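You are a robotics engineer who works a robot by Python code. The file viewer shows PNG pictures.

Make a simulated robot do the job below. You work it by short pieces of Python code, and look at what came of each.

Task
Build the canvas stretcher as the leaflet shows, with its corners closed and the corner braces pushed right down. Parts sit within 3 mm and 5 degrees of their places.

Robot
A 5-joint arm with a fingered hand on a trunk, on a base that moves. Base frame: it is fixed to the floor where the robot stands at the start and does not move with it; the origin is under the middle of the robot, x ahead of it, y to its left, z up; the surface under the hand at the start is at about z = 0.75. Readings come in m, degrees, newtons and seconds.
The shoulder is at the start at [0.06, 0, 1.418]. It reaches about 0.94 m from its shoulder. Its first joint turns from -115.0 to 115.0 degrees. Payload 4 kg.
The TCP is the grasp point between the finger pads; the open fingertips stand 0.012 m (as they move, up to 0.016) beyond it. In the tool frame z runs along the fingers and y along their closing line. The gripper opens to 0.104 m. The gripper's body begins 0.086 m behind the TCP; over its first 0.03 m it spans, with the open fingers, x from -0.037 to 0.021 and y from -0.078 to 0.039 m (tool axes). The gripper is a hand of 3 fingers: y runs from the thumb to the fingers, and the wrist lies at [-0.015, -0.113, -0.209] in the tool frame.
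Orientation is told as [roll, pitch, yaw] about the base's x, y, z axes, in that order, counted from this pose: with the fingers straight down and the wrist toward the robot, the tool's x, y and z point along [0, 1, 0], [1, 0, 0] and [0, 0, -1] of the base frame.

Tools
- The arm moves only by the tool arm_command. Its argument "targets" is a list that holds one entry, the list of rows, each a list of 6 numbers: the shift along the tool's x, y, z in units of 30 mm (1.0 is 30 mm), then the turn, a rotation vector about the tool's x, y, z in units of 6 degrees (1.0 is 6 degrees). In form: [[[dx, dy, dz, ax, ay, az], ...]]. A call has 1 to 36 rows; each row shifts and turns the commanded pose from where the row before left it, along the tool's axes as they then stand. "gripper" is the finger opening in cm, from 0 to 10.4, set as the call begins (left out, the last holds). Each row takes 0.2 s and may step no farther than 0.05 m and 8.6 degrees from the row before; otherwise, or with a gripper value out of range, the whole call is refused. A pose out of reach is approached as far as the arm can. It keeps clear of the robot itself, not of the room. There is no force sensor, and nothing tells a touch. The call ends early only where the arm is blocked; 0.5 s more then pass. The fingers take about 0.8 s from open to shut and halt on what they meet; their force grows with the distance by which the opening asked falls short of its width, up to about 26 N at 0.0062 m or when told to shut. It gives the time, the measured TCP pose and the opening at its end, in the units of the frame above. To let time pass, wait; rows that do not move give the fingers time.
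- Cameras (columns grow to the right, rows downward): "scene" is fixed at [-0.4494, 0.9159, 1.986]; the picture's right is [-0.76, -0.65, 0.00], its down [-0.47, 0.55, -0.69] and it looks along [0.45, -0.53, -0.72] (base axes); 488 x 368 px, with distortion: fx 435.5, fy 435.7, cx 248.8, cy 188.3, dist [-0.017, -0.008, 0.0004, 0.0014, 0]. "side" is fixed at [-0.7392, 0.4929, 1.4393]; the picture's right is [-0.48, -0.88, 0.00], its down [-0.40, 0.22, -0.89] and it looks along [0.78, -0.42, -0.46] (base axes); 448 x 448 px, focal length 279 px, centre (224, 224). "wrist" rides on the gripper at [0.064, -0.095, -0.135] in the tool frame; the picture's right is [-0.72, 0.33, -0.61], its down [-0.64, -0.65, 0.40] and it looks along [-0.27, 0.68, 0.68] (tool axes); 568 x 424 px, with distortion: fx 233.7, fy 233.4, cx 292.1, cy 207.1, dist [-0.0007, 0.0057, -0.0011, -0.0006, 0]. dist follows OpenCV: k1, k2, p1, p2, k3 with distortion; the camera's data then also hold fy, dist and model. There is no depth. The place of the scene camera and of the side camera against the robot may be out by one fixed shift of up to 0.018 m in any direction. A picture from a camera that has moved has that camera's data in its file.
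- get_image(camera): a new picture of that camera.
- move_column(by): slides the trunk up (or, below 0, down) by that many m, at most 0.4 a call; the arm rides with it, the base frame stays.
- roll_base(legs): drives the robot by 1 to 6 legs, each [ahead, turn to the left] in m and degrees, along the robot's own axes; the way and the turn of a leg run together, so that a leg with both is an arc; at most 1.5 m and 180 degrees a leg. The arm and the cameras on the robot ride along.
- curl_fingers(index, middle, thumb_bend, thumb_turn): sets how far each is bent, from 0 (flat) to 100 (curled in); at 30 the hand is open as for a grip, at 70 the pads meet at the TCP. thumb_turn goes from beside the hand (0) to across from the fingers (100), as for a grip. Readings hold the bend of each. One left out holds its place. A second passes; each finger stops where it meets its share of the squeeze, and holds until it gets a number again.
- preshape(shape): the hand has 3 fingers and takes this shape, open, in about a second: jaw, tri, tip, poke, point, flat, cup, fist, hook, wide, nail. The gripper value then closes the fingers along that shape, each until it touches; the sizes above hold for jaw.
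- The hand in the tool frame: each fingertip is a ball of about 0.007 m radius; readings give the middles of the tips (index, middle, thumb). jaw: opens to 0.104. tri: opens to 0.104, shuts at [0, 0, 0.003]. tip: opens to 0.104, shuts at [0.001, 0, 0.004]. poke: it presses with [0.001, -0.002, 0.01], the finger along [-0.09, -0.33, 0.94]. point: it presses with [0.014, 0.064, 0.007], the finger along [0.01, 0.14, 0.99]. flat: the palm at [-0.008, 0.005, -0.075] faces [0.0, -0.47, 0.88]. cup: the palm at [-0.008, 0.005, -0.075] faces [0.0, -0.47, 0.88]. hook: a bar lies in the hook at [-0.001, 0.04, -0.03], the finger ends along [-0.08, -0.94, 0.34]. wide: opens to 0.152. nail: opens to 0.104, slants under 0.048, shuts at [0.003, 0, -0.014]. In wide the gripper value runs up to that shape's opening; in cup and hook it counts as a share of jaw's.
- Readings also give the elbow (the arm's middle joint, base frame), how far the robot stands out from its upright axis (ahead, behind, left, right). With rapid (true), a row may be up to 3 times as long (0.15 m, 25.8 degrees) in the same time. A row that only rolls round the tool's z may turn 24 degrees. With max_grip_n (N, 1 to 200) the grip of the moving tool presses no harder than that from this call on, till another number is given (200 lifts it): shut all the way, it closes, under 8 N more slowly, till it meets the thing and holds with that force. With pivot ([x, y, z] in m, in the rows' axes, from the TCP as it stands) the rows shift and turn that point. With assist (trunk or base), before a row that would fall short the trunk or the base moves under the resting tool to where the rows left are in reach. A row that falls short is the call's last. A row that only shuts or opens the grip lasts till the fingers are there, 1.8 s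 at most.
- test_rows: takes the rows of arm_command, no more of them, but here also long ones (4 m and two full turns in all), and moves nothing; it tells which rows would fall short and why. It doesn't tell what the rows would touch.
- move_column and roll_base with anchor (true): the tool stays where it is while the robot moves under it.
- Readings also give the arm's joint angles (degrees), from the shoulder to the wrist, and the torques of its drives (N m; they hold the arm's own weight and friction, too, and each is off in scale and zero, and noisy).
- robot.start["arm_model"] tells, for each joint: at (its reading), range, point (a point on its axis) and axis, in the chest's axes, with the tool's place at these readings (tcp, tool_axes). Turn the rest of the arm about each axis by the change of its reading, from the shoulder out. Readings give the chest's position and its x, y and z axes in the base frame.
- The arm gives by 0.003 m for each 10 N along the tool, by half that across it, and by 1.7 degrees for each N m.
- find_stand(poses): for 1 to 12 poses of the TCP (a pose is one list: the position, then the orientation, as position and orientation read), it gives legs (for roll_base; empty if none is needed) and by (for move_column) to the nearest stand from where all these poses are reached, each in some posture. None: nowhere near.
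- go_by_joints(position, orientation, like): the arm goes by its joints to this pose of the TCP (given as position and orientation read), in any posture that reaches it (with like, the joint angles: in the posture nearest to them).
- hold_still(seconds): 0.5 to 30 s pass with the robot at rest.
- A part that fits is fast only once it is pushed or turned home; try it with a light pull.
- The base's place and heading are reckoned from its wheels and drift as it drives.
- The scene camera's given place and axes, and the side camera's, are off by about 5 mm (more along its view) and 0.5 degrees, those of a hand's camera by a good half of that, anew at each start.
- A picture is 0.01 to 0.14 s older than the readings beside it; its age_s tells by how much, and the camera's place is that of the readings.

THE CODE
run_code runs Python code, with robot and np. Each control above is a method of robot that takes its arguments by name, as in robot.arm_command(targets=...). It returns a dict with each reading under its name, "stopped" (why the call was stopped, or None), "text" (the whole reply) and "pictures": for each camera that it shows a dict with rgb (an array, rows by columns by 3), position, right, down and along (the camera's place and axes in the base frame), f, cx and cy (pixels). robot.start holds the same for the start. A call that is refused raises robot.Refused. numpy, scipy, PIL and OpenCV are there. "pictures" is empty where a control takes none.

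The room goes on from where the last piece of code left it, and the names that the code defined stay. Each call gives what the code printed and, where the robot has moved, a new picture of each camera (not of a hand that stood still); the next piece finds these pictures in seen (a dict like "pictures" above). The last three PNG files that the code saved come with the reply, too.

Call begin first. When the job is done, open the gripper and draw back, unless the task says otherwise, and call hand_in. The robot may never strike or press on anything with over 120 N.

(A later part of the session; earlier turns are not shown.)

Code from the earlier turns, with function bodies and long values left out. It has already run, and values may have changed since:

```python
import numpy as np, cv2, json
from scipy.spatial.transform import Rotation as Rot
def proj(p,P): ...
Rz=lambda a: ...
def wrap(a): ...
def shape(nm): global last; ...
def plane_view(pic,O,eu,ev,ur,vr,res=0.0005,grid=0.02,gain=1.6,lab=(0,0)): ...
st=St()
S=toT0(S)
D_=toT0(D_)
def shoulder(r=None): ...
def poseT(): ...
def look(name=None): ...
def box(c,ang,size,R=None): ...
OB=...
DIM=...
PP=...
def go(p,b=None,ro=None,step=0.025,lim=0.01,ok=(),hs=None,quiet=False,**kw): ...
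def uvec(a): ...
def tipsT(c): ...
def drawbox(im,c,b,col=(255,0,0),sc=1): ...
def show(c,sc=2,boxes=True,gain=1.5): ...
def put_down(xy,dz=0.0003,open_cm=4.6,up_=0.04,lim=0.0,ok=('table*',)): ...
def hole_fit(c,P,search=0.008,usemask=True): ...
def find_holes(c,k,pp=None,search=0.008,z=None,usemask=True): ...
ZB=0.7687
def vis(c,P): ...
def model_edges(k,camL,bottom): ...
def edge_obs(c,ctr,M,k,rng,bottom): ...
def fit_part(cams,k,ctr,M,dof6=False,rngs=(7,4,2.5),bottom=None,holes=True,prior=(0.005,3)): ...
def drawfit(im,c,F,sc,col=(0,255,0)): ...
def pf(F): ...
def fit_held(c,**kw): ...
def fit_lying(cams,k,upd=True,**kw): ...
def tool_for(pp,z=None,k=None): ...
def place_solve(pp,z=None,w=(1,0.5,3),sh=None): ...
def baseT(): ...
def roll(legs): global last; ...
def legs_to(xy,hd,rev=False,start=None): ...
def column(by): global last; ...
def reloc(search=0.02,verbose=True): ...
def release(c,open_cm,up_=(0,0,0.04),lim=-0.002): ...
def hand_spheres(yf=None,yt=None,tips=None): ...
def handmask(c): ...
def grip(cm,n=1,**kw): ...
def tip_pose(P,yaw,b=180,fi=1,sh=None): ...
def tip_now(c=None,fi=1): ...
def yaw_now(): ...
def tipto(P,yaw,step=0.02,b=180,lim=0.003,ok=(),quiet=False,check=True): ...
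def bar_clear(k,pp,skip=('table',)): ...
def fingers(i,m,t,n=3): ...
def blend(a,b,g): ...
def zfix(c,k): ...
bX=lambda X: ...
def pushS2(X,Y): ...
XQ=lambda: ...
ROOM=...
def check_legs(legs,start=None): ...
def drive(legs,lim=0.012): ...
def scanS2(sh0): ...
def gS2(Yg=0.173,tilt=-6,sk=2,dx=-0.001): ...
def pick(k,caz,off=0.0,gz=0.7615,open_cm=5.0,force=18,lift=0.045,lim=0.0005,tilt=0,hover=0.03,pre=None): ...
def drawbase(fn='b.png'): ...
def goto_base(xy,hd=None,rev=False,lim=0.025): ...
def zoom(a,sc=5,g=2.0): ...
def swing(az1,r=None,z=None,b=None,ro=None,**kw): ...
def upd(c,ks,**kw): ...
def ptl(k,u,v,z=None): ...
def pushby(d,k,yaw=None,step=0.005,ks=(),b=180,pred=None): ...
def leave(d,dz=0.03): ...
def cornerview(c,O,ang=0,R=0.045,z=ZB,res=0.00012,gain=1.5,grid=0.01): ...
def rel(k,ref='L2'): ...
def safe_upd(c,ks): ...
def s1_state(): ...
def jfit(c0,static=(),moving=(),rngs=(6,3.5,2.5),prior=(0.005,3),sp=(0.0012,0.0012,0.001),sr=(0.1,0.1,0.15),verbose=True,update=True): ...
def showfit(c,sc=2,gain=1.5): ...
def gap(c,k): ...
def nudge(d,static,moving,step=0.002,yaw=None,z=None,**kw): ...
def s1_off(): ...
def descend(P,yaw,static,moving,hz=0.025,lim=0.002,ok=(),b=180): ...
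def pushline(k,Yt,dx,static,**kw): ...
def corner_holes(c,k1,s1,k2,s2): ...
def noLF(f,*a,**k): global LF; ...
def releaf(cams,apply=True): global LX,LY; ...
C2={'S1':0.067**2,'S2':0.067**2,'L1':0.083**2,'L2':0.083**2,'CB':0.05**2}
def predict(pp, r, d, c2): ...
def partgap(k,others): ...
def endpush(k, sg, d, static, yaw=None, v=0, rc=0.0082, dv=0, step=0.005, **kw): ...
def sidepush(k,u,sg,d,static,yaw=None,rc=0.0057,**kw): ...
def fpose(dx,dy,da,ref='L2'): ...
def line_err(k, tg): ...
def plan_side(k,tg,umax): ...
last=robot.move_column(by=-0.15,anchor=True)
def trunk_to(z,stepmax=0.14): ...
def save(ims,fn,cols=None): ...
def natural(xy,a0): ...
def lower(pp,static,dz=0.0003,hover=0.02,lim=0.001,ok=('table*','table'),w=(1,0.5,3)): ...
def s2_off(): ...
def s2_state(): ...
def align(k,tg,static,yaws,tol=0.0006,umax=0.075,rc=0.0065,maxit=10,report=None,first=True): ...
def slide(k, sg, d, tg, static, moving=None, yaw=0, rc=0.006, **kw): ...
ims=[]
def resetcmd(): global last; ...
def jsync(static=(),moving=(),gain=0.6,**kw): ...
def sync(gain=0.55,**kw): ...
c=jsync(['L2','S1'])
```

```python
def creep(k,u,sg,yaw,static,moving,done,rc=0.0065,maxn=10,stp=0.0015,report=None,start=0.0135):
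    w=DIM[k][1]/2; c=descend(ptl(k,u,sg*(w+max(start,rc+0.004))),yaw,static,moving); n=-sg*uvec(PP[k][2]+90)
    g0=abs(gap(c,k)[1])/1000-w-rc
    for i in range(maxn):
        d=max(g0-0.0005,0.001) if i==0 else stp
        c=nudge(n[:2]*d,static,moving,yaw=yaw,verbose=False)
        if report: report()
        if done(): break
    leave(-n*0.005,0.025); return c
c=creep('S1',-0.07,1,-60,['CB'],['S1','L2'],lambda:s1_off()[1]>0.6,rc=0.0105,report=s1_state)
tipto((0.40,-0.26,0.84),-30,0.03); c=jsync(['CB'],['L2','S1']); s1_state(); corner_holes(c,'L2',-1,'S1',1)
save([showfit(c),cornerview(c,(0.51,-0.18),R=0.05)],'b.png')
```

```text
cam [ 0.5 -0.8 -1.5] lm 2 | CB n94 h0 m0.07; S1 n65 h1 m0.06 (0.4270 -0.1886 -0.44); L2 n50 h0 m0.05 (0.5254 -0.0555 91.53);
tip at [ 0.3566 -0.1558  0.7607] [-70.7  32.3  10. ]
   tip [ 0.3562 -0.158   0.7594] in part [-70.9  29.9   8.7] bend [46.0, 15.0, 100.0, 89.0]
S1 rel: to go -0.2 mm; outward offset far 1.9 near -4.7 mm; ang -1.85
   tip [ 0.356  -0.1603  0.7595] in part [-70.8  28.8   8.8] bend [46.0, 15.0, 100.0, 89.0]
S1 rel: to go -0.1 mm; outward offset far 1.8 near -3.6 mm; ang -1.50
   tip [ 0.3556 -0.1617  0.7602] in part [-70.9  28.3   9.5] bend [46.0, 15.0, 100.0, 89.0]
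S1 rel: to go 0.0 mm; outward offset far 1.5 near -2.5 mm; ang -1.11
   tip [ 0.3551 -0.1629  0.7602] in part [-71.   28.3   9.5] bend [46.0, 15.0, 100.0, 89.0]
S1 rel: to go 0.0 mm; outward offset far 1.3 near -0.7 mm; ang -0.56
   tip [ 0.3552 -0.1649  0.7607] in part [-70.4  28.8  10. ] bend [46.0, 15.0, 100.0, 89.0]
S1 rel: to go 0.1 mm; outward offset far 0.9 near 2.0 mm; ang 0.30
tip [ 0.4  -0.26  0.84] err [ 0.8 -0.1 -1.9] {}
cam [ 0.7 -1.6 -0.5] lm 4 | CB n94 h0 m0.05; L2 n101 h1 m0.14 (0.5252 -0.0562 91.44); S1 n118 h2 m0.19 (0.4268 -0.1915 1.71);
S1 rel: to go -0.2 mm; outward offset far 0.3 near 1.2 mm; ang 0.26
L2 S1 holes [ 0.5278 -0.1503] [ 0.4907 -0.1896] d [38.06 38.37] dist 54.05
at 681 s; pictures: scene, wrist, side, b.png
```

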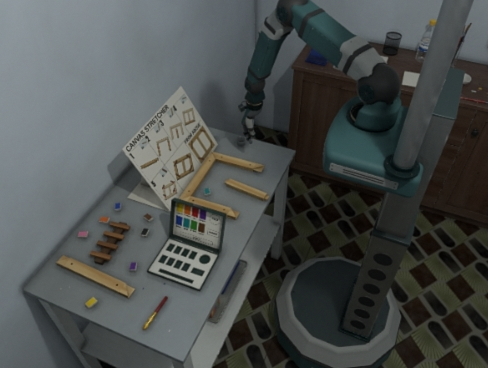

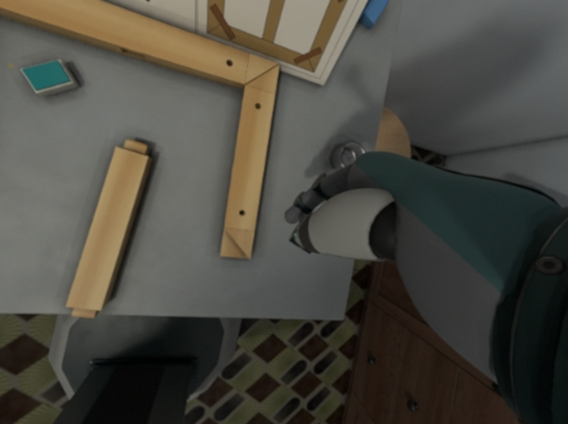

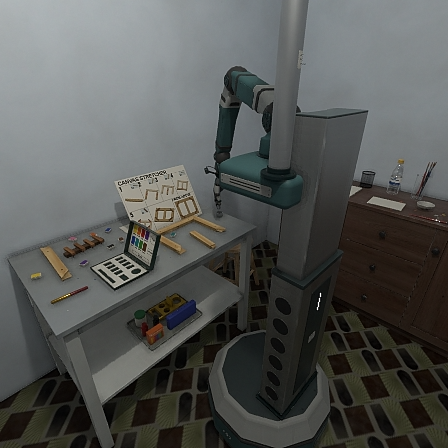

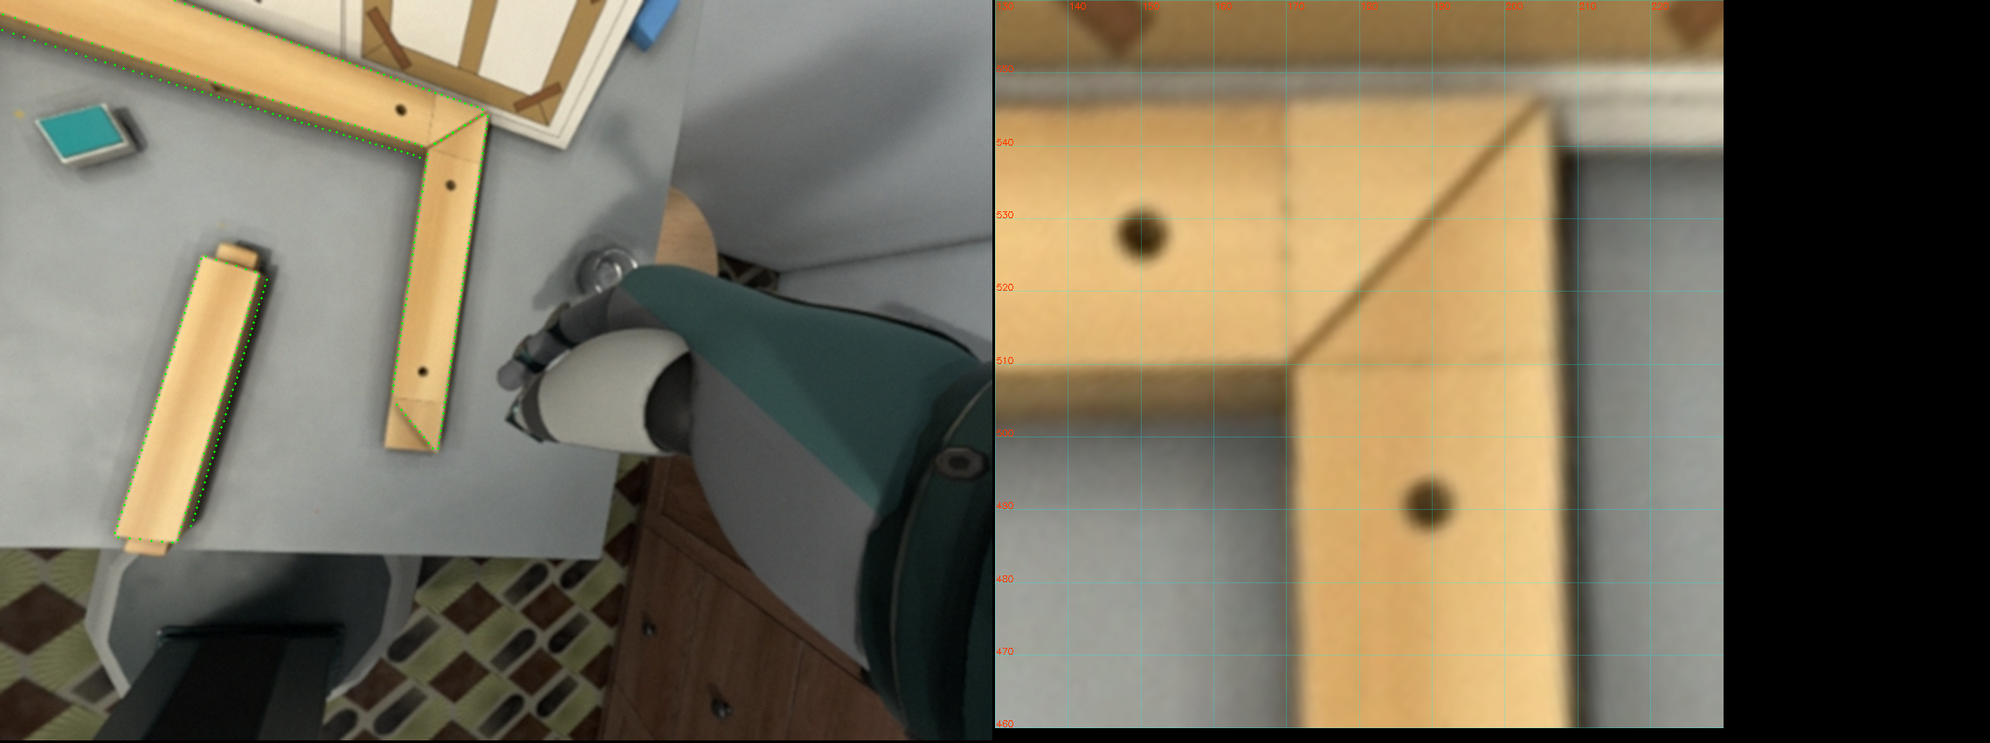

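```python
def cb_off():
    dx,dy,a=rel('CB'); s=np.sin(np.radians(a)); return (-0.102-dx)*1000,(dy+0.095*s)*1000,(dy-0.095*s)*1000,a
def cb_state(): print('CB rel: to go %.1f mm; left of line far %.1f near %.1f mm; ang %.2f'%cb_off())
ST=['L2','S2']
c=descend(ptl('CB',-0.109,0),0,ST,['CB']); cb_state()
for d in(0.008,0.012,0.012): c=endpush('CB',-1,d,ST,0,rc=0.008,verbose=False); cb_state()
A=PP['L2'][2]; O=ptl('L2',0,0.018,0.7507); im=plane_view(c,O,-uvec(A),(0,0,1),(-0.03,0.03),(-0.004,0.024),0.00008,0.005,2.0)
leave((-0.006,0),0.025)
align('CB',lambda:fpose(0,0,0),ST,{-1:-10,1:-65},umax=0.07,report=cb_state,tol=0.001,maxit=6)
c=jsync(ST,['CB']); cb_state(); save([showfit(c),im],'b.png')
```

```text
cam [-0.9 -1.8 -0.2] lm 1 | L2 n64 h1 m0.27; S2 n14 h0 m0.07; CB n69 h0 m0.04 (0.3272 -0.0648 -5.95);
tip at [ 0.2162 -0.052   0.7606] [-111.7    1.2    9.9]
CB rel: to go 96.2 mm; left of line far -15.9 near 8.6 mm; ang -7.39
   now [ 0.3368 -0.0662 -5.7033] vs pred [ 1.7 -0.6  0.2] tip in part [-105.     0.2    8.4] bend 15.0
CB rel: to go 86.6 mm; left of line far -17.1 near 6.5 mm; ang -7.15
   now [ 0.3497 -0.0677 -5.751 ] vs pred [ 0.9 -0.3 -0. ] tip in part [-104.6    0.7   10.3] bend 15.0
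CB rel: to go 73.8 mm; left of line far -19.0 near 4.8 mm; ang -7.20
   now [ 0.363  -0.0688 -5.8673] vs pred [ 1.4  0.1 -0.1] tip in part [-104.3    0.3    8.3] bend 15.0
CB rel: to go 60.5 mm; left of line far -20.6 near 3.6 mm; ang -7.31
CB rel: to go 60.5 mm; left of line far -20.6 near 3.6 mm; ang -7.31
cam [ 1.4 -1.8 -0.1] lm 6 | L2 n102 h1 m0.18; S2 n78 h1 m0.20; CB n74 h0 m0.05 (0.3640 -0.0690 -5.85);
tip at [ 0.3967 -0.1001  0.7597] [ 35.7 -27.7   9. ]
   now [ 0.364  -0.069  -5.8525] vs pred [0.  0.5 0.4] tip in part [ 34.6 -22.6   8.8] bend 15.0
CB rel: to go 59.5 mm; left of line far -20.8 near 3.4 mm; ang -7.30
   now [ 0.3648 -0.0623 -2.2323] vs pred [ 0.4  1.3 -0.7] tip in part [ 35.1 -22.1   9.5] bend 15.0
CB rel: to go 58.6 mm; left of line far -8.2 near 4.0 mm; ang -3.68
   now [ 0.3649 -0.0594 -0.5887] vs pred [ 0.1  1.6 -0.5] tip in part [ 69.9 -22.1   9.7] bend 15.0
CB rel: to go 58.4 mm; left of line far -2.6 near 4.2 mm; ang -2.03
cam [ 0.3 -1.9 -1.2] lm 3 | L2 n0 h0 m9.00; S2 n92 h2 m0.13; CB n67 h0 m0.08 (0.3643 -0.0592 -0.96);
tip at [ 0.2954 -0.0313  0.7611] [-69.4  26.7  10.4]
   now [ 0.3643 -0.0613  0.1667] vs pred [ 0.  -2.4  1.6] tip in part [-67.7  25.7  10.3] bend 15.0
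CB rel: to go 59.0 mm; left of line far -3.1 near 1.1 mm; ang -1.28
cam [ 0.7 -1.7  0.9] lm 6 | L2 n118 h2 m0.25; S2 n94 h2 m0.18; CB n73 h0 m0.06 (0.3651 -0.0616 0.52);
tip at [ 0.42   -0.0881  0.7594] [ 54.7 -27.1   8.7]
   now [ 0.3651 -0.061   0.5076] vs pred [ 0.  -0.2 -0.6] tip in part [ 30.4 -22.    9.2] bend 15.0
CB rel: to go 58.2 mm; left of line far -2.3 near 0.8 mm; ang -0.94
   now [ 0.365  -0.0597  1.2525] vs pred [-0.   0.8  0.2] tip in part [ 54.6 -22.1   9.3] bend 15.0
cam [ 1.  -2.2  0.4] lm 9 | L2 n122 h2 m0.24; S2 n104 h2 m0.15; CB n79 h0 m0.07 (0.3651 -0.0595 1.23);
CB rel: to go 58.2 mm; left of line far 0.4 near 1.1 mm; ang -0.22
at 719 s; pictures: scene, wrist, side, b.png
```

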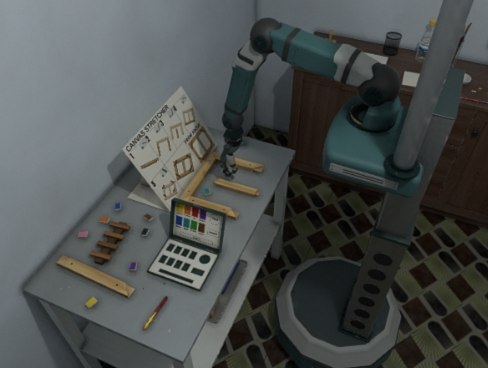

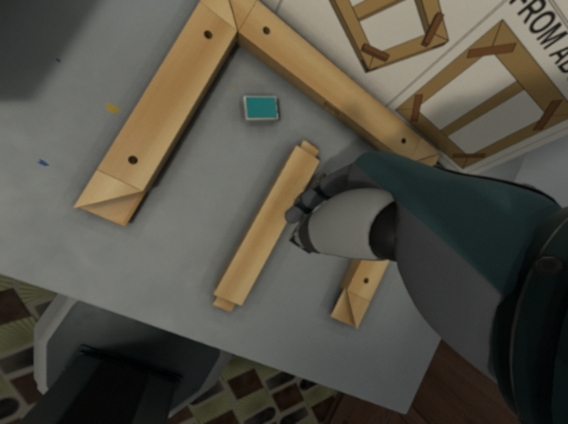

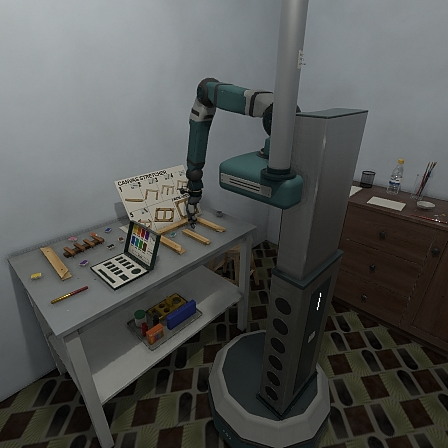

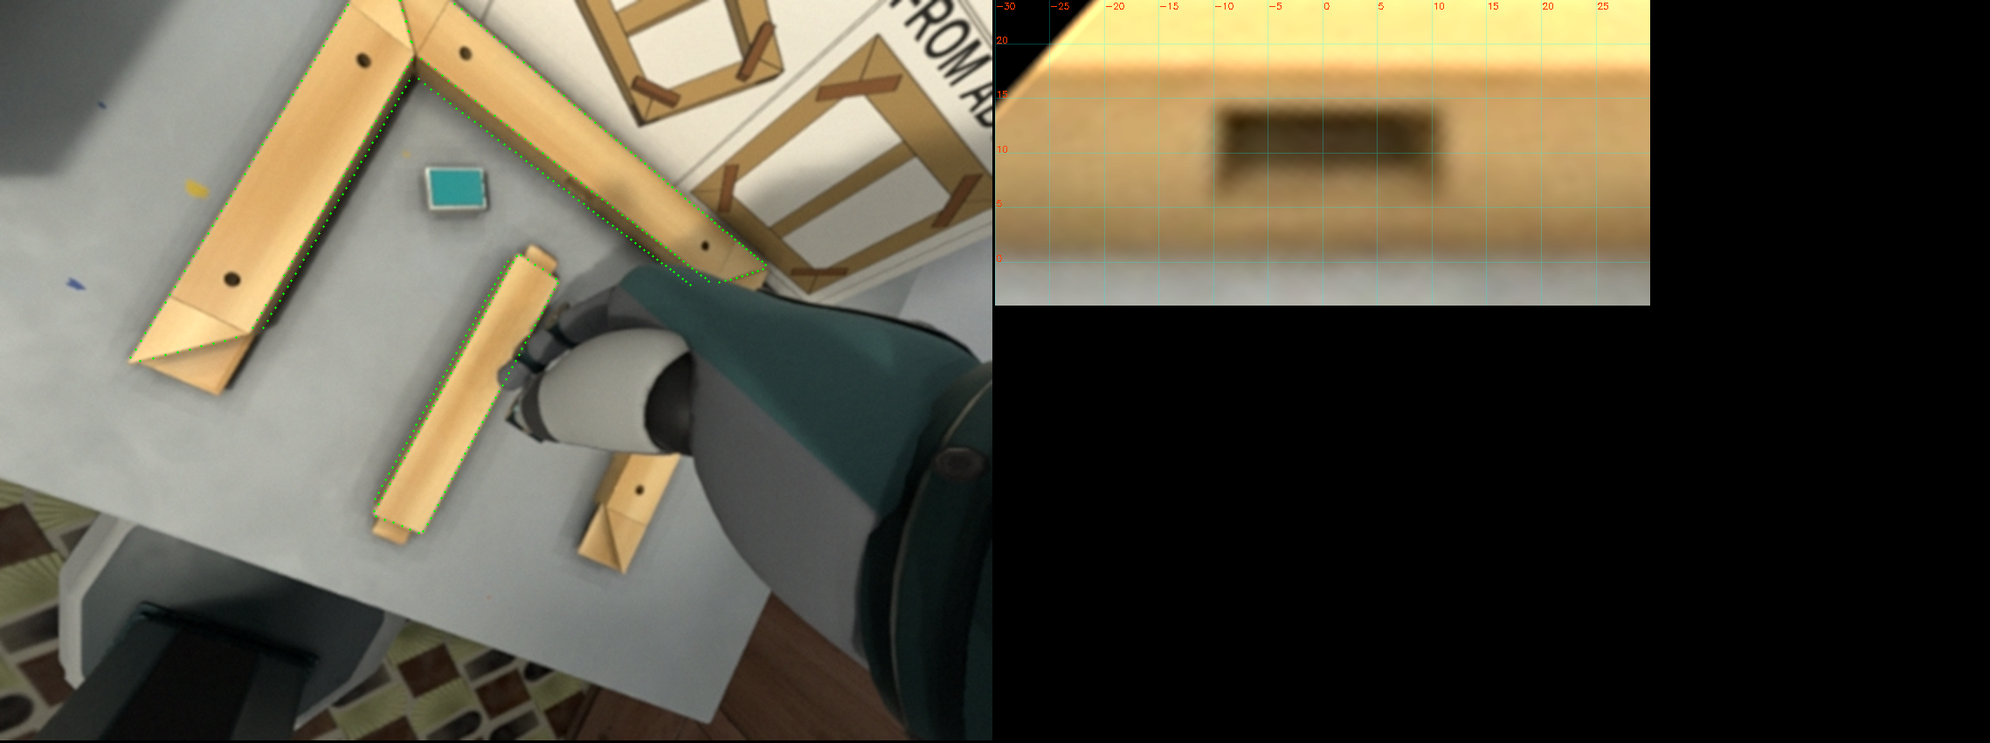

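```python
def steer(k,sg,d,tg,static,moving=None,yaw=0,rc=0.0085,vmax=0.004,look_=0.10,hor=0.02,**kw):
    x,y,a=PP[k]; t=tip_now(); tl=Rz(a).T@(t-[x,y,0]); hd=a if sg<0 else a+180; th=tg[2] if sg<0 else tg[2]+180
    off=(np.array([x,y,0])-[tg[0],tg[1],0])@uvec(th+90); ang=np.radians(wrap(hd-th)); e=np.clip(C2[k]*(ang+off/look_)/hor,-vmax,vmax)   # to the left of the travel
    vd=e*(-sg); v=tl[1]+np.clip(vd-tl[1],-0.002,0.002); P=ptl(k,tl[0]-sg*d,v)
    clear=max(0,sg*tl[0]-DIM[k][0]/2-rc); o=ptl(k,-sg*max(d-clear,0),0); PP[k]=[o[0],o[1],a]
    tipto(P,yaw,0.002,check=False,quiet=True); c=jsync(static,moving or [k],**kw)
    print('   adv %.1f'%((np.array(PP[k][:2])-[x,y])@uvec(hd)[:2]*1000),'tip in part',gap(c,k),'bend',last['bend'][1])
    if c.get('bad'): raise RuntimeError('look!')
    return c
c=descend(ptl('CB',-0.111,0.0005),0,ST,['CB']); cb_state()
for i in range(12):
    d=min(0.007,cb_off()[0]/1000-0.014)
    if d<0.0015: break
    c=steer('CB',-1,d,fpose(0,0,0),ST,verbose=False); cb_state()
save([showfit(c),cornerview(c,(0.5,-0.057),R=0.03,z=0.7637,res=0.00008,grid=0.005)],'b.png')
```

```text
cam [ 1.2 -0.9 -0.1] lm 1 | L2 n74 h1 m0.25; S2 n26 h0 m0.08; CB n75 h0 m0.06 (0.3649 -0.0594 1.23);
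tip at [ 0.2546 -0.0605  0.7595] [-110.2    1.3    8.8]
CB rel: to go 58.4 mm; left of line far 0.5 near 1.2 mm; ang -0.21
   adv 0.2 tip in part [-104.1    0.1    9.2] bend 15.0
CB rel: to go 58.1 mm; left of line far 0.5 near 1.6 mm; ang -0.33
   adv 7.0 tip in part [-103.9    0.3    9. ] bend 15.0
CB rel: to go 51.1 mm; left of line far 0.6 near 1.6 mm; ang -0.29
   adv 8.0 tip in part [-103.7    0.9   10.1] bend 15.0
CB rel: to go 43.1 mm; left of line far 0.6 near 2.2 mm; ang -0.47
   adv 6.2 tip in part [-103.8    1.1   10. ] bend 15.0
CB rel: to go 36.9 mm; left of line far 0.7 near 2.3 mm; ang -0.49
   adv 12.2 tip in part [-108.6    1.2    8.9] bend 15.0
CB rel: to go 24.7 mm; left of line far 0.3 near 2.3 mm; ang -0.59
   adv 1.1 tip in part [-103.7    0.5    9.6] bend 15.0
CB rel: to go 23.5 mm; left of line far 0.4 near 1.7 mm; ang -0.40
   adv 8.0 tip in part [-104.1    1.2    9.3] bend 15.0
CB rel: to go 15.6 mm; left of line far 0.1 near 1.7 mm; ang -0.47
   adv 1.3 tip in part [-104.     0.5    8.9] bend 15.0
CB rel: to go 14.3 mm; left of line far 0.1 near 1.5 mm; ang -0.40
at 732 s; pictures: scene, wrist, side, b.png
```

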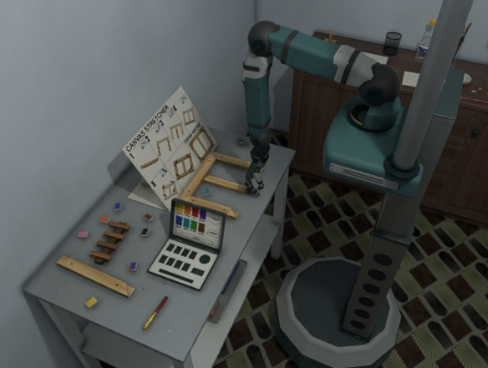

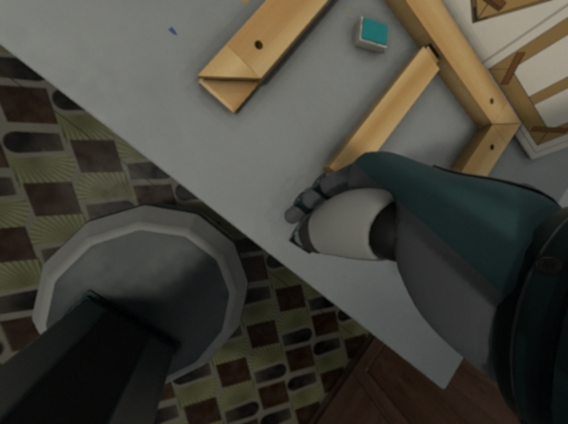

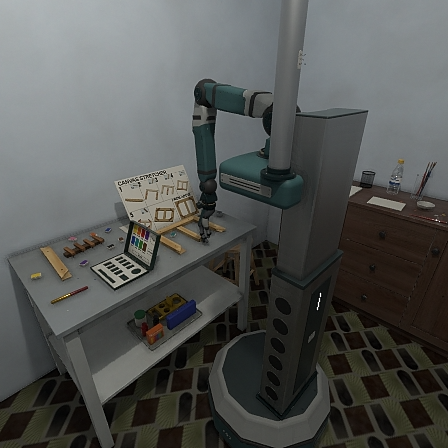

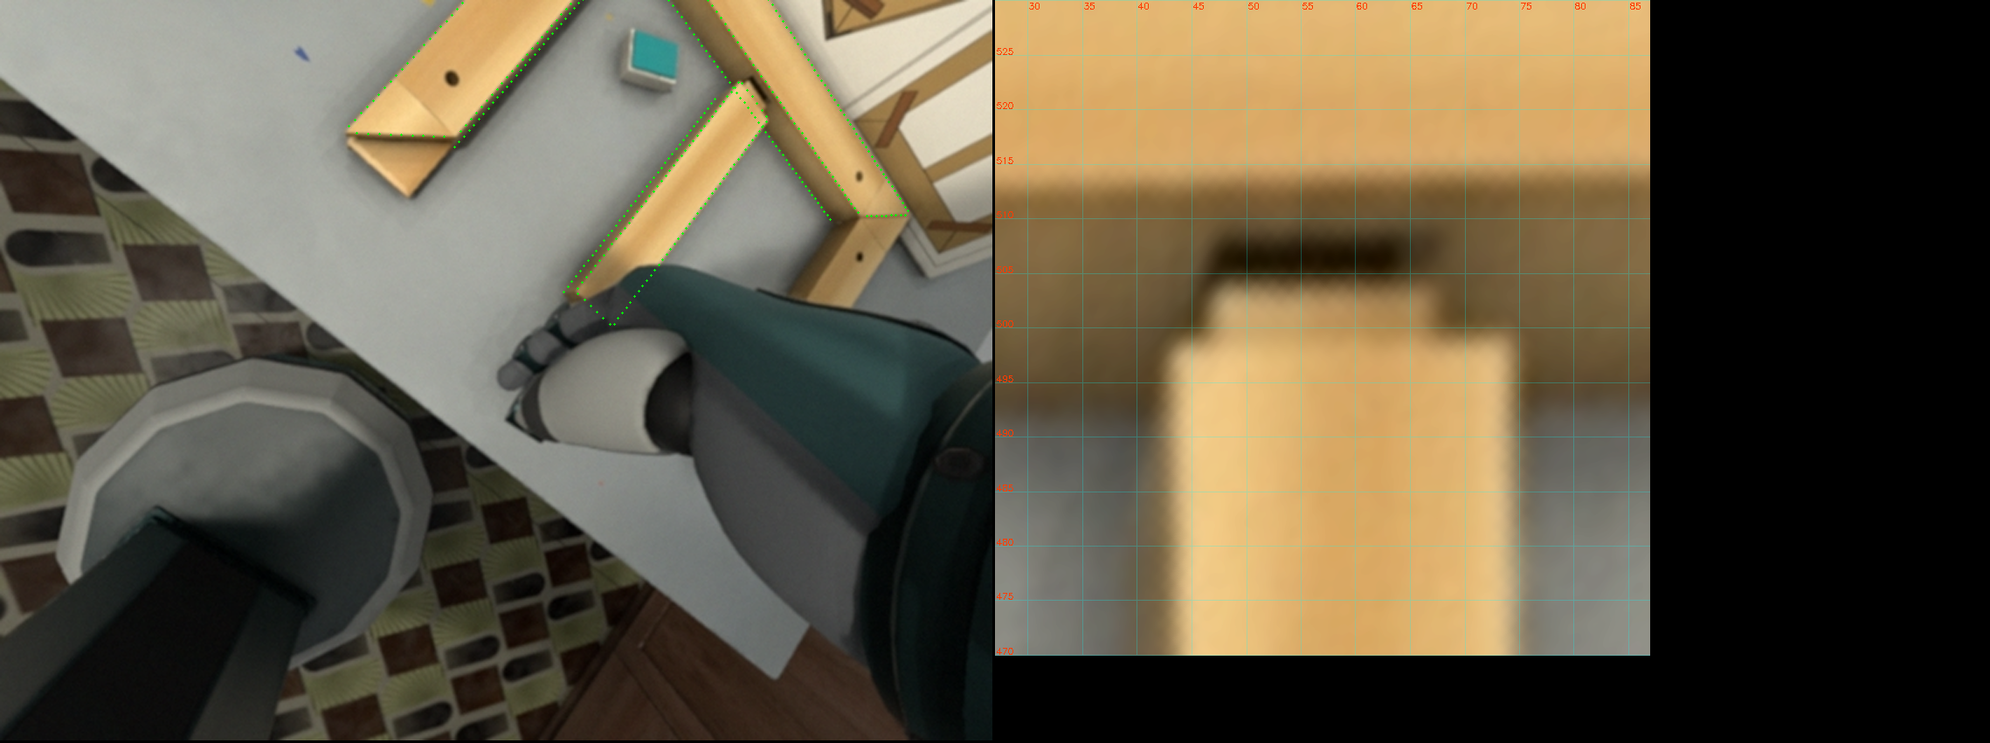

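```python
ims=[]
for i in range(7):
    d=float(np.clip(cb_off()[0]/1000,0.0012,0.003)); x0=cb_off()[0]
    c=steer('CB',-1,d,fpose(0,0,0),ST,verbose=False); cb_state(); ims.append(cornerview(c,(0.5,-0.057),R=0.03,z=ZB,res=0.00022,grid=0.01))
    if cb_off()[0]<0.4 or gap(c,'CB')[0]>-101.5: break
save(ims,'b.png')
```

```text
adv 2.8 tip in part [-103.2    0.1   10.1] bend 15.0
CB rel: to go 11.4 mm; left of line far 0.1 near 1.0 mm; ang -0.28
   adv 2.8 tip in part [-104.1    0.4    9.1] bend 15.0
CB rel: to go 8.6 mm; left of line far -0.1 near 1.4 mm; ang -0.44
   adv 3.8 tip in part [-103.6    0.2    9.8] bend 15.0
CB rel: to go 4.8 mm; left of line far -0.2 near 1.0 mm; ang -0.35
   adv 1.4 tip in part [-103.5   -0.5    9.7] bend 15.0
CB rel: to go 3.5 mm; left of line far -0.0 near 0.3 mm; ang -0.11
   adv 1.8 tip in part [-102.1   -0.1    9.2] bend 15.0
CB rel: to go 1.6 mm; left of line far -0.1 near 1.3 mm; ang -0.43
   adv 1.0 tip in part [-101.4    0.2    9.5] bend 15.0
CB rel: to go 0.7 mm; left of line far 0.2 near 1.7 mm; ang -0.47
at 736 s; pictures: scene, wrist, side, b.png
```

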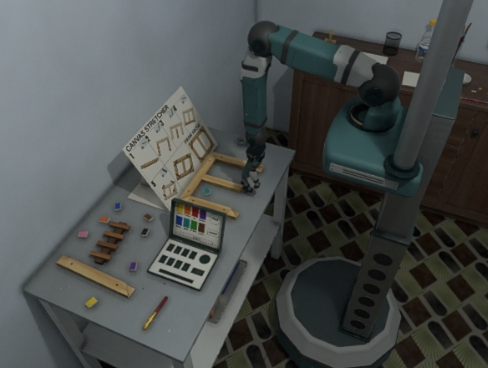

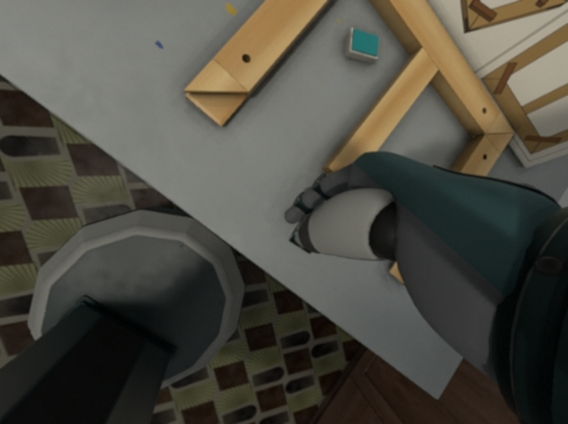

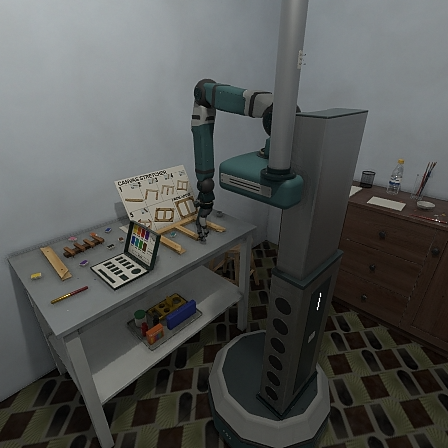

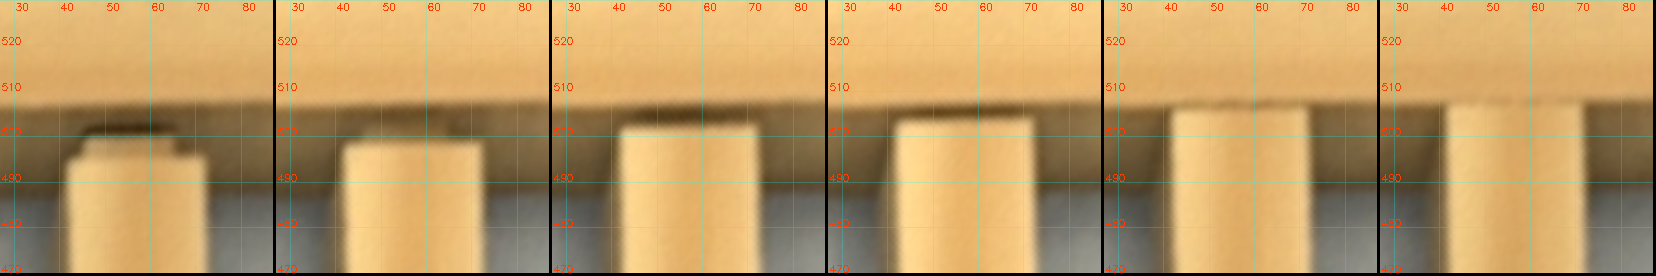

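```python
leave((-0.008,0),0.035)
def survey(views,moving,static=()):
    V={k:[] for k in moving}; cs=[]
    for P,yaw in views:
        tipto(P,yaw,0.03,quiet=True); c=jsync(static,moving); cs.append(c)
        for k in moving:
            if c['fit'][k]['n']>70 and c['fit'][k]['med']<0.4: V[k].append(c['fit'][k]['v'])
        s1_state(); s2_state(); cb_state()
    return cs
cs=survey([((0.36,-0.17,0.89),-20),((0.36,-0.26,0.93),-30),((0.30,-0.14,0.90),-60)],['L2','S1','S2','CB'])
save([showfit(c,1.7) for c in cs[:2]],'b.png')
```

```text
cam [ 0.6 -1.4 -1.4] lm 8 | L2 n122 h2 m0.21 (0.5257 -0.0562 91.20); S1 n78 h1 m0.05 (0.4267 -0.1916 1.76); S2 n99 h2 m0.05 (0.4202 0.0725 -178.04); CB n94 h0 m0.19 (0.4242 -0.0580 0.93);
S1 rel: to go -0.2 mm; outward offset far 0.3 near 2.3 mm; ang 0.56
S2 rel: to go 0.8 mm; outward offset far 0.2 near -2.5 mm; ang 0.75
CB rel: to go -0.5 mm; left of line far -0.1 near 0.8 mm; ang -0.28
cam [ 0.8 -0.9 -0.7] lm 5 | L2 n128 h2 m0.17 (0.5257 -0.0560 91.09); S1 n118 h2 m0.18 (0.4266 -0.1914 1.69); S2 n87 h2 m0.09 (0.4203 0.0728 -178.16); CB n94 h0 m0.10 (0.4245 -0.0577 0.82);
S1 rel: to go -0.4 mm; outward offset far 0.4 near 2.6 mm; ang 0.61
S2 rel: to go 0.9 mm; outward offset far 0.2 near -2.5 mm; ang 0.75
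CB rel: to go -0.7 mm; left of line far -0.2 near 0.7 mm; ang -0.26
cam [ 0.6 -1.2 -0. ] lm 4 | L2 n149 h2 m0.14 (0.5262 -0.0568 91.15); S1 n110 h2 m0.10 (0.4271 -0.1923 1.77); S2 n118 h2 m0.11 (0.4203 0.0726 -178.05); CB n94 h0 m0.14 (0.4242 -0.0582 0.90);
S1 rel: to go -0.1 mm; outward offset far 0.4 near 2.6 mm; ang 0.62
S2 rel: to go 1.3 mm; outward offset far 0.9 near -2.0 mm; ang 0.81
CB rel: to go -0.0 mm; left of line far 0.2 near 1.1 mm; ang -0.25
at 742 s; pictures: scene, wrist, side, b.png
```

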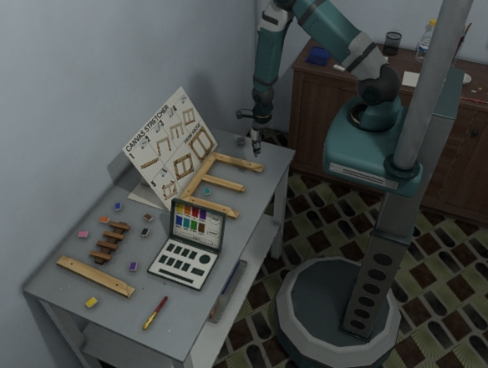

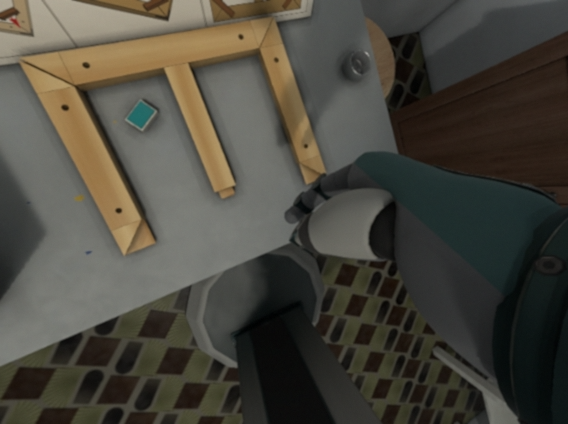

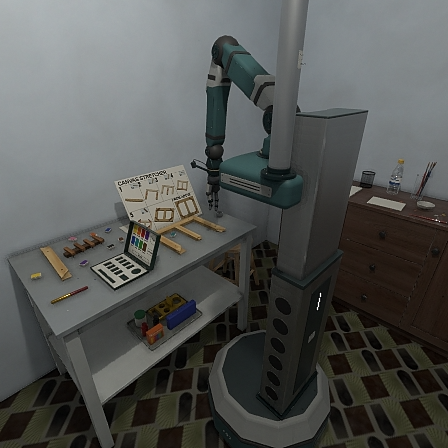

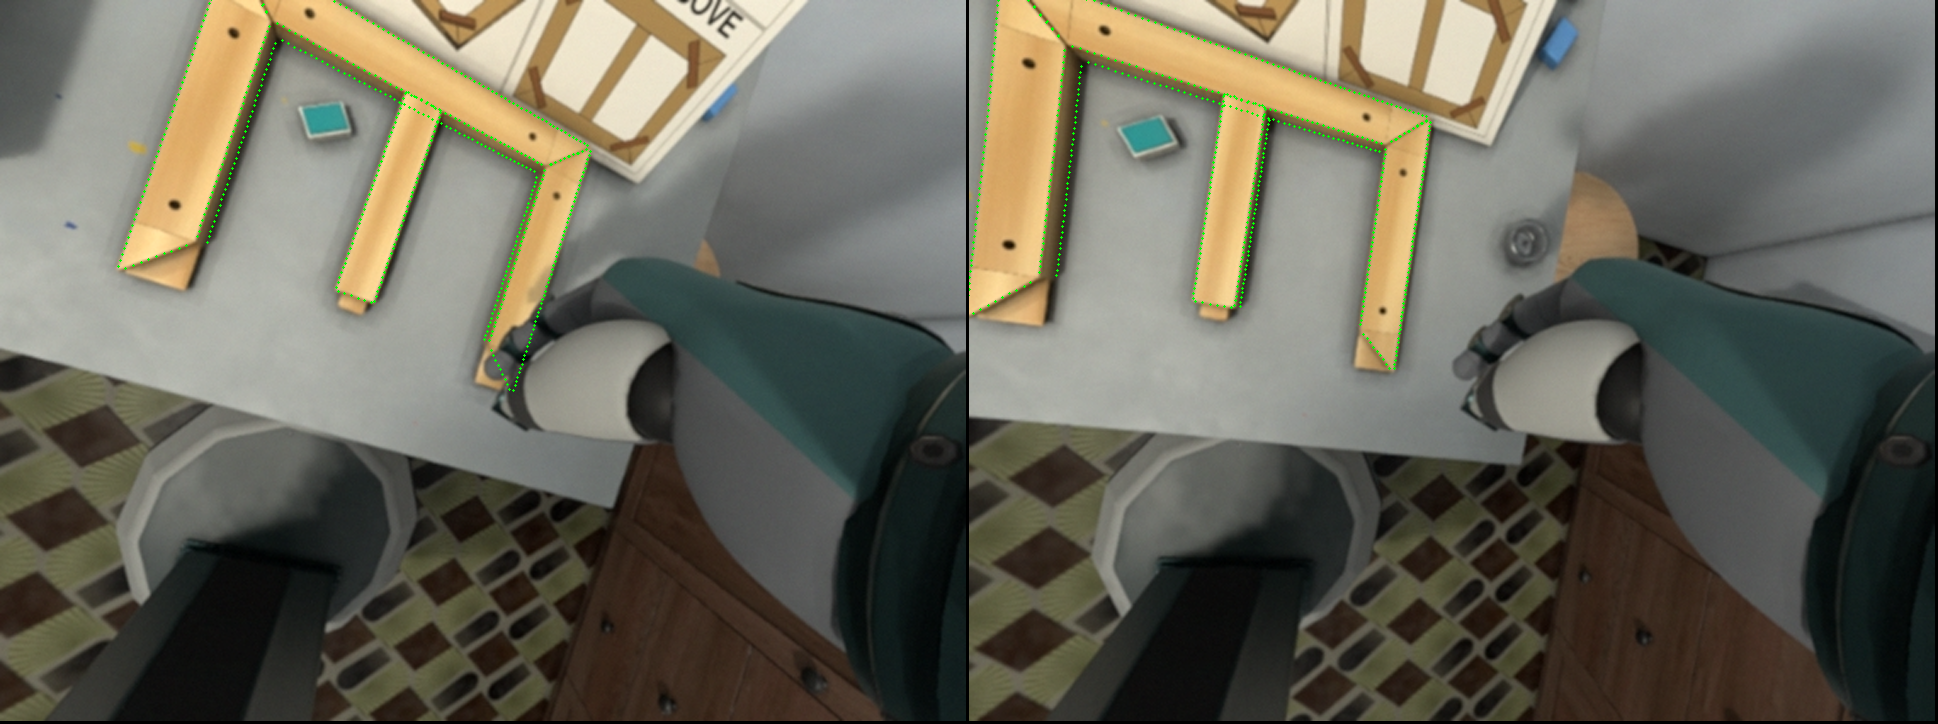

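```python
c=creep('S2',0.06,1,-10,['L2','CB'],['S2'],lambda:s2_off()[2]>1.3,rc=0.0065,report=s2_state,stp=0.0012)
cs=survey([((0.36,-0.26,0.93),-30),((0.30,-0.14,0.90),-60)],['L2','S1','S2','CB'])
print(PP)
```

```text
cam [ 0.8 -2.  -0.2] lm 5 | L2 n148 h2 m0.17; CB n26 h0 m0.12; S2 n102 h2 m0.11 (0.4205 0.0723 -178.00);
tip at [0.361  0.0394 0.7603] [60.6 30.8  9.6]
   tip [0.3616 0.0441 0.7584] in part [59.8 26.4  7.7] bend [46.0, 15.0, 100.0, 89.0]
S2 rel: to go 1.1 mm; outward offset far 0.7 near -2.1 mm; ang 0.78
   tip [0.3611 0.0455 0.7597] in part [60.1 25.   9. ] bend [46.0, 15.0, 100.0, 89.0]
S2 rel: to go 1.2 mm; outward offset far 0.6 near -2.0 mm; ang 0.74
   tip [0.3607 0.0466 0.7596] in part [60.3 24.6  8.9] bend [46.0, 15.0, 100.0, 89.0]
S2 rel: to go 1.3 mm; outward offset far 0.6 near -1.0 mm; ang 0.47
   tip [0.3614 0.0479 0.7595] in part [59.6 24.6  8.8] bend [46.0, 15.0, 100.0, 89.0]
S2 rel: to go 1.1 mm; outward offset far 0.3 near 0.6 mm; ang -0.09
   tip [0.3619 0.0494 0.7604] in part [58.8 24.6  9.7] bend [46.0, 15.0, 100.0, 89.0]
S2 rel: to go 1.1 mm; outward offset far 0.3 near 2.5 mm; ang -0.61
cam [-0.1 -0.6 -0.5] lm 5 | L2 n128 h2 m0.16 (0.5257 -0.0562 91.10); S1 n118 h2 m0.18 (0.4265 -0.1915 1.71); S2 n66 h2 m0.07 (0.4202 0.0750 -179.59); CB n94 h0 m0.09 (0.4241 -0.0578 0.84);
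S1 rel: to go -0.2 mm; outward offset far 0.2 near 2.4 mm; ang 0.61
S2 rel: to go 0.9 mm; outward offset far 0.1 near 2.5 mm; ang -0.69
CB rel: to go -0.5 mm; left of line far 0.0 near 0.9 mm; ang -0.26
cam [-0.  -1.2  0.2] lm 3 | L2 n149 h2 m0.15 (0.5264 -0.0568 91.18); S1 n114 h2 m0.11 (0.4271 -0.1923 1.75); S2 n118 h2 m0.09 (0.4202 0.0748 -179.41); CB n94 h0 m0.16 (0.4242 -0.0582 0.91);
S1 rel: to go 0.1 mm; outward offset far 0.4 near 2.4 mm; ang 0.57
S2 rel: to go 1.4 mm; outward offset far 0.7 near 2.8 mm; ang -0.59
CB rel: to go 0.2 mm; left of line far 0.3 near 1.2 mm; ang -0.27
{'L2': [0.5263529897031632, -0.05683173652531805, 91.17870842672313], 'L1': [0.6284, 0.4937, 177.88], 'S1': [0.4270668856370159, -0.19232585822597267, 1.750248107467523], 'S2': [0.4202448821237466, 0.0747692657301954, -179.41008208372446], 'CB': [0.42416615741850017, -0.05818345990014401, 0.9124190369571958], 'B0': [0.651, 0.4255, 6.4], 'B1': [0.656, 0.381, 6.4], 'B2': [0.661, 0.336, 6.4], 'B3': [0.666, 0.291, 6.4]}
at 758 s; pictures: scene, wrist, side
```

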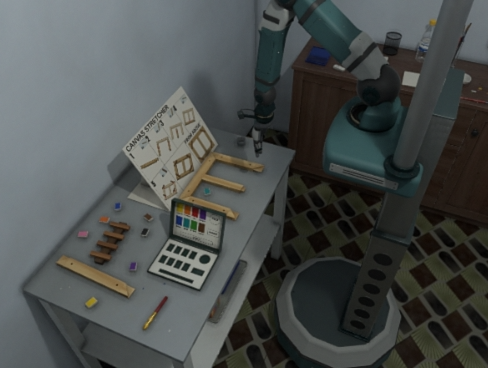

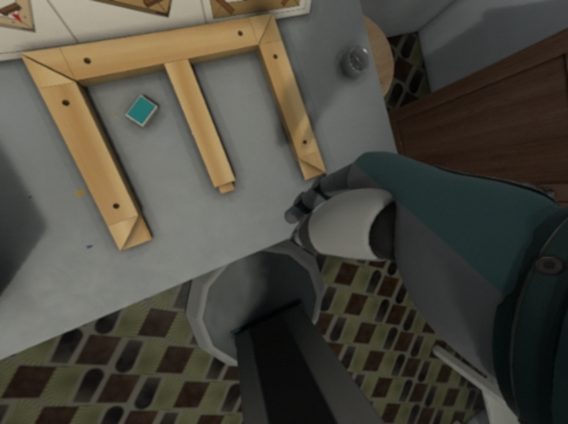

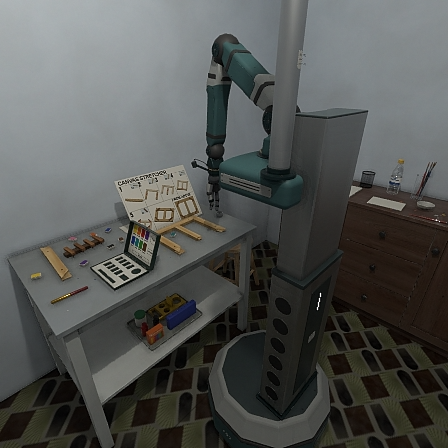

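```python
tipto((0.33,-0.05,0.93),0,0.03,b=160,quiet=True); shape('jaw'); st.tips=None; grip(5.0)
go([0.36,-0.05,1.02],140,0,quiet=True)
roll([(-0.05,0)]); roll([(0,wrap(90-baseT()[1]))]); resetcmd()
sh=shoulder(); go(np.r_[sh[:2],0]+0.55*uvec(90)+[0,0,1.25],100,-40,quiet=True)
ca=look(); swing(60,quiet=True); cb=look()
print(S['position'],D_['position'])
ims=[]
for c in(ca,cb):
    im=show(c,1.7,False,1.5)
    for P,col in((S['position'],(255,0,0)),(D_['position'],(0,255,0))):
        u,v=proj(c,[P])[0]*1.7; cv2.circle(im,(int(u),int(v)),8,col,2)
    for k in('FL','BL'): drawbox(im,c,ROOM[k],(0,255,0),1.7)
    for u,v in proj(c,np.array([[0.5,1.0,0]])+0.326*np.array([uvec(a) for a in range(0,360,6)]))*1.7: cv2.circle(im,(int(u),int(v)),2,(255,0,0),-1)
    ims.append(im)
save(ims,'b.png')
```

```text
base [-0.182 -0.045] -1.3
base [-0.18  -0.046] 89.7
reset None [ 0.7  0.1 -0.8] [-0.2  -0.2  -0.11]
[-0.1528  1.016   1.9892] [-0.5598  0.6996  1.4419]
at 780 s; pictures: scene, wrist, side, b.png
```

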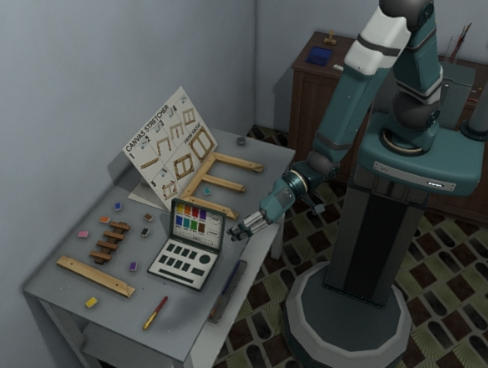

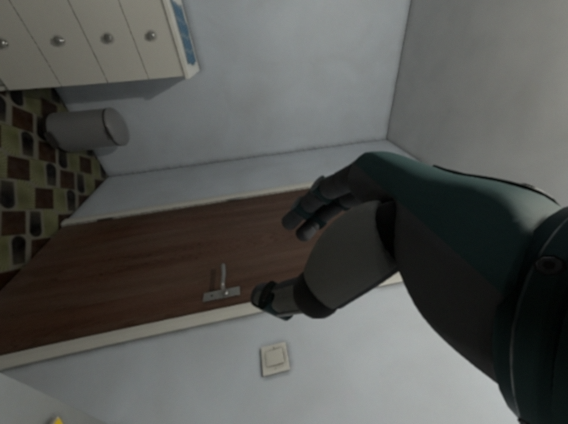

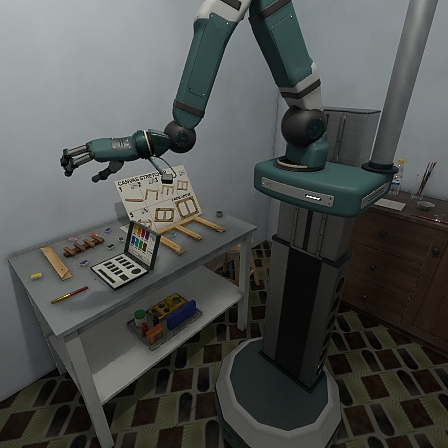

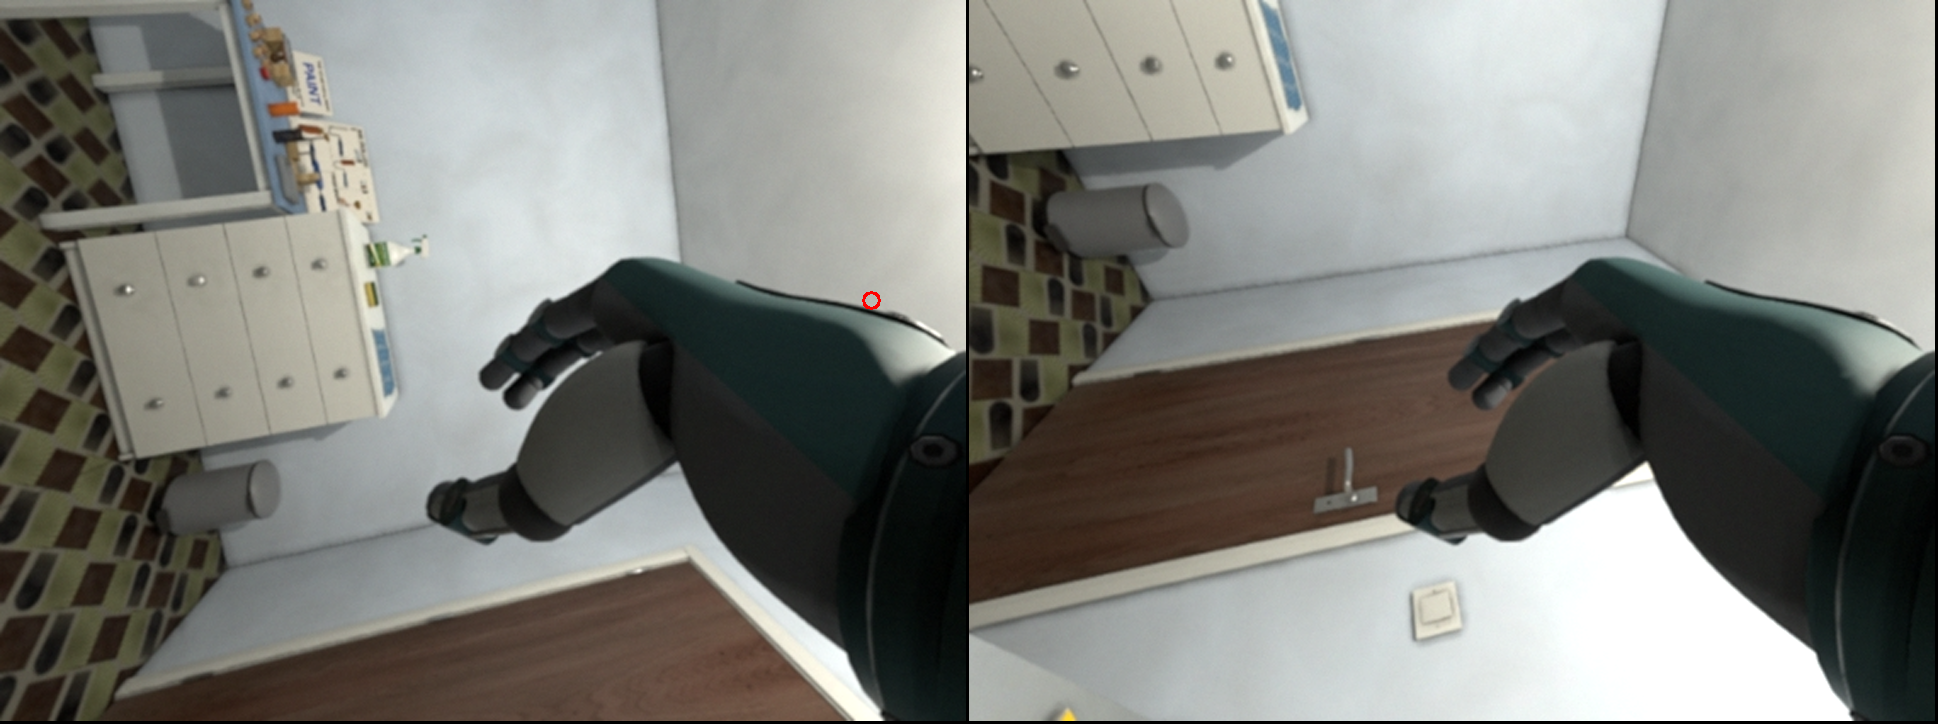

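```python
def rayhit(c,uv,axis,val):
    f=lambda x:(lambda P:proj(c,[P])[0]-uv)(np.insert(x,axis,val))
    d=c['along']+c['right']*(uv[0]-292.1)/233.7+c['down']*(uv[1]-207.1)/233.4; t=(val-c['position'][axis])/d[axis]; return np.round(c['position']+t*d,3)
print('switch',rayhit(cb,np.array([275,358]),0,0.829),'handle',rayhit(cb,np.array([224,293]),0,0.829),rayhit(cb,np.array([224,265]),0,0.78),'door frame',rayhit(cb,np.array([100,345]),0,0.829),rayhit(cb,np.array([64,224]),0,0.829))
print('chest feet',rayhit(ca,np.array([62,245])/1.7,2,0),rayhit(ca,np.array([120,458])/1.7,2,0),'bin',rayhit(ca,np.array([160,520])/1.7,2,0),'wall foot',rayhit(ca,np.array([115,695])/1.7,2,0))
```

```text
switch [0.829 0.732 1.196] handle [0.829 1.033 1.013] [0.78  1.147 1.019] door frame [0.829 0.916 0.568] [ 0.829  1.813 -0.044]
chest feet [-0.695  1.951  0.   ] [0.072 1.967 0.   ] bin [0.367 2.075 0.   ] wall foot [0.788 1.735 0.   ]
at 780 s; pictures: none, as the robot has not moved
```

```python
OB['switch']=box([0.815,0.732,1.196],0,(0.05,0.12,0.12)); OB['handle']=box([0.795,1.09,1.015],0,(0.08,0.2,0.2)); ROOM['chest']=box([-0.3,2.2,0.5],0,(1.6,0.52,1.0))
swing(90,0.42,1.05,150,0,quiet=True)
goto_base((-0.18,1.0),0,False)
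resetcmd(); swing(-85,0.45,1.03,150,0,quiet=True)
goto_base((0.35,1.0),0,False); resetcmd()
c=look(); save([show(c,2)],'b.png')
```

```text
plan [[0.0, 0.324], [1.046, 0.0], [0.0, -89.978]] ({}, array([-0.18,  1.  ]), np.float64(-0.0))
base [-0.188  1.013] 90.7
base [-0.186  1.012] -1.4
reset None [0.  0.1 0. ] [0. 0. 0.]
plan [[0.538, 0.0], [0.0, 1.348]] ({}, array([0.35, 1.  ]), np.float64(-0.0))
base [0.343 0.993] -3.1
base [0.343 0.994] 0.1
reset None [-0.1 -0.1 -0.1] [0. 0. 0.]
at 808 s; pictures: scene, wrist, side, b.png
```

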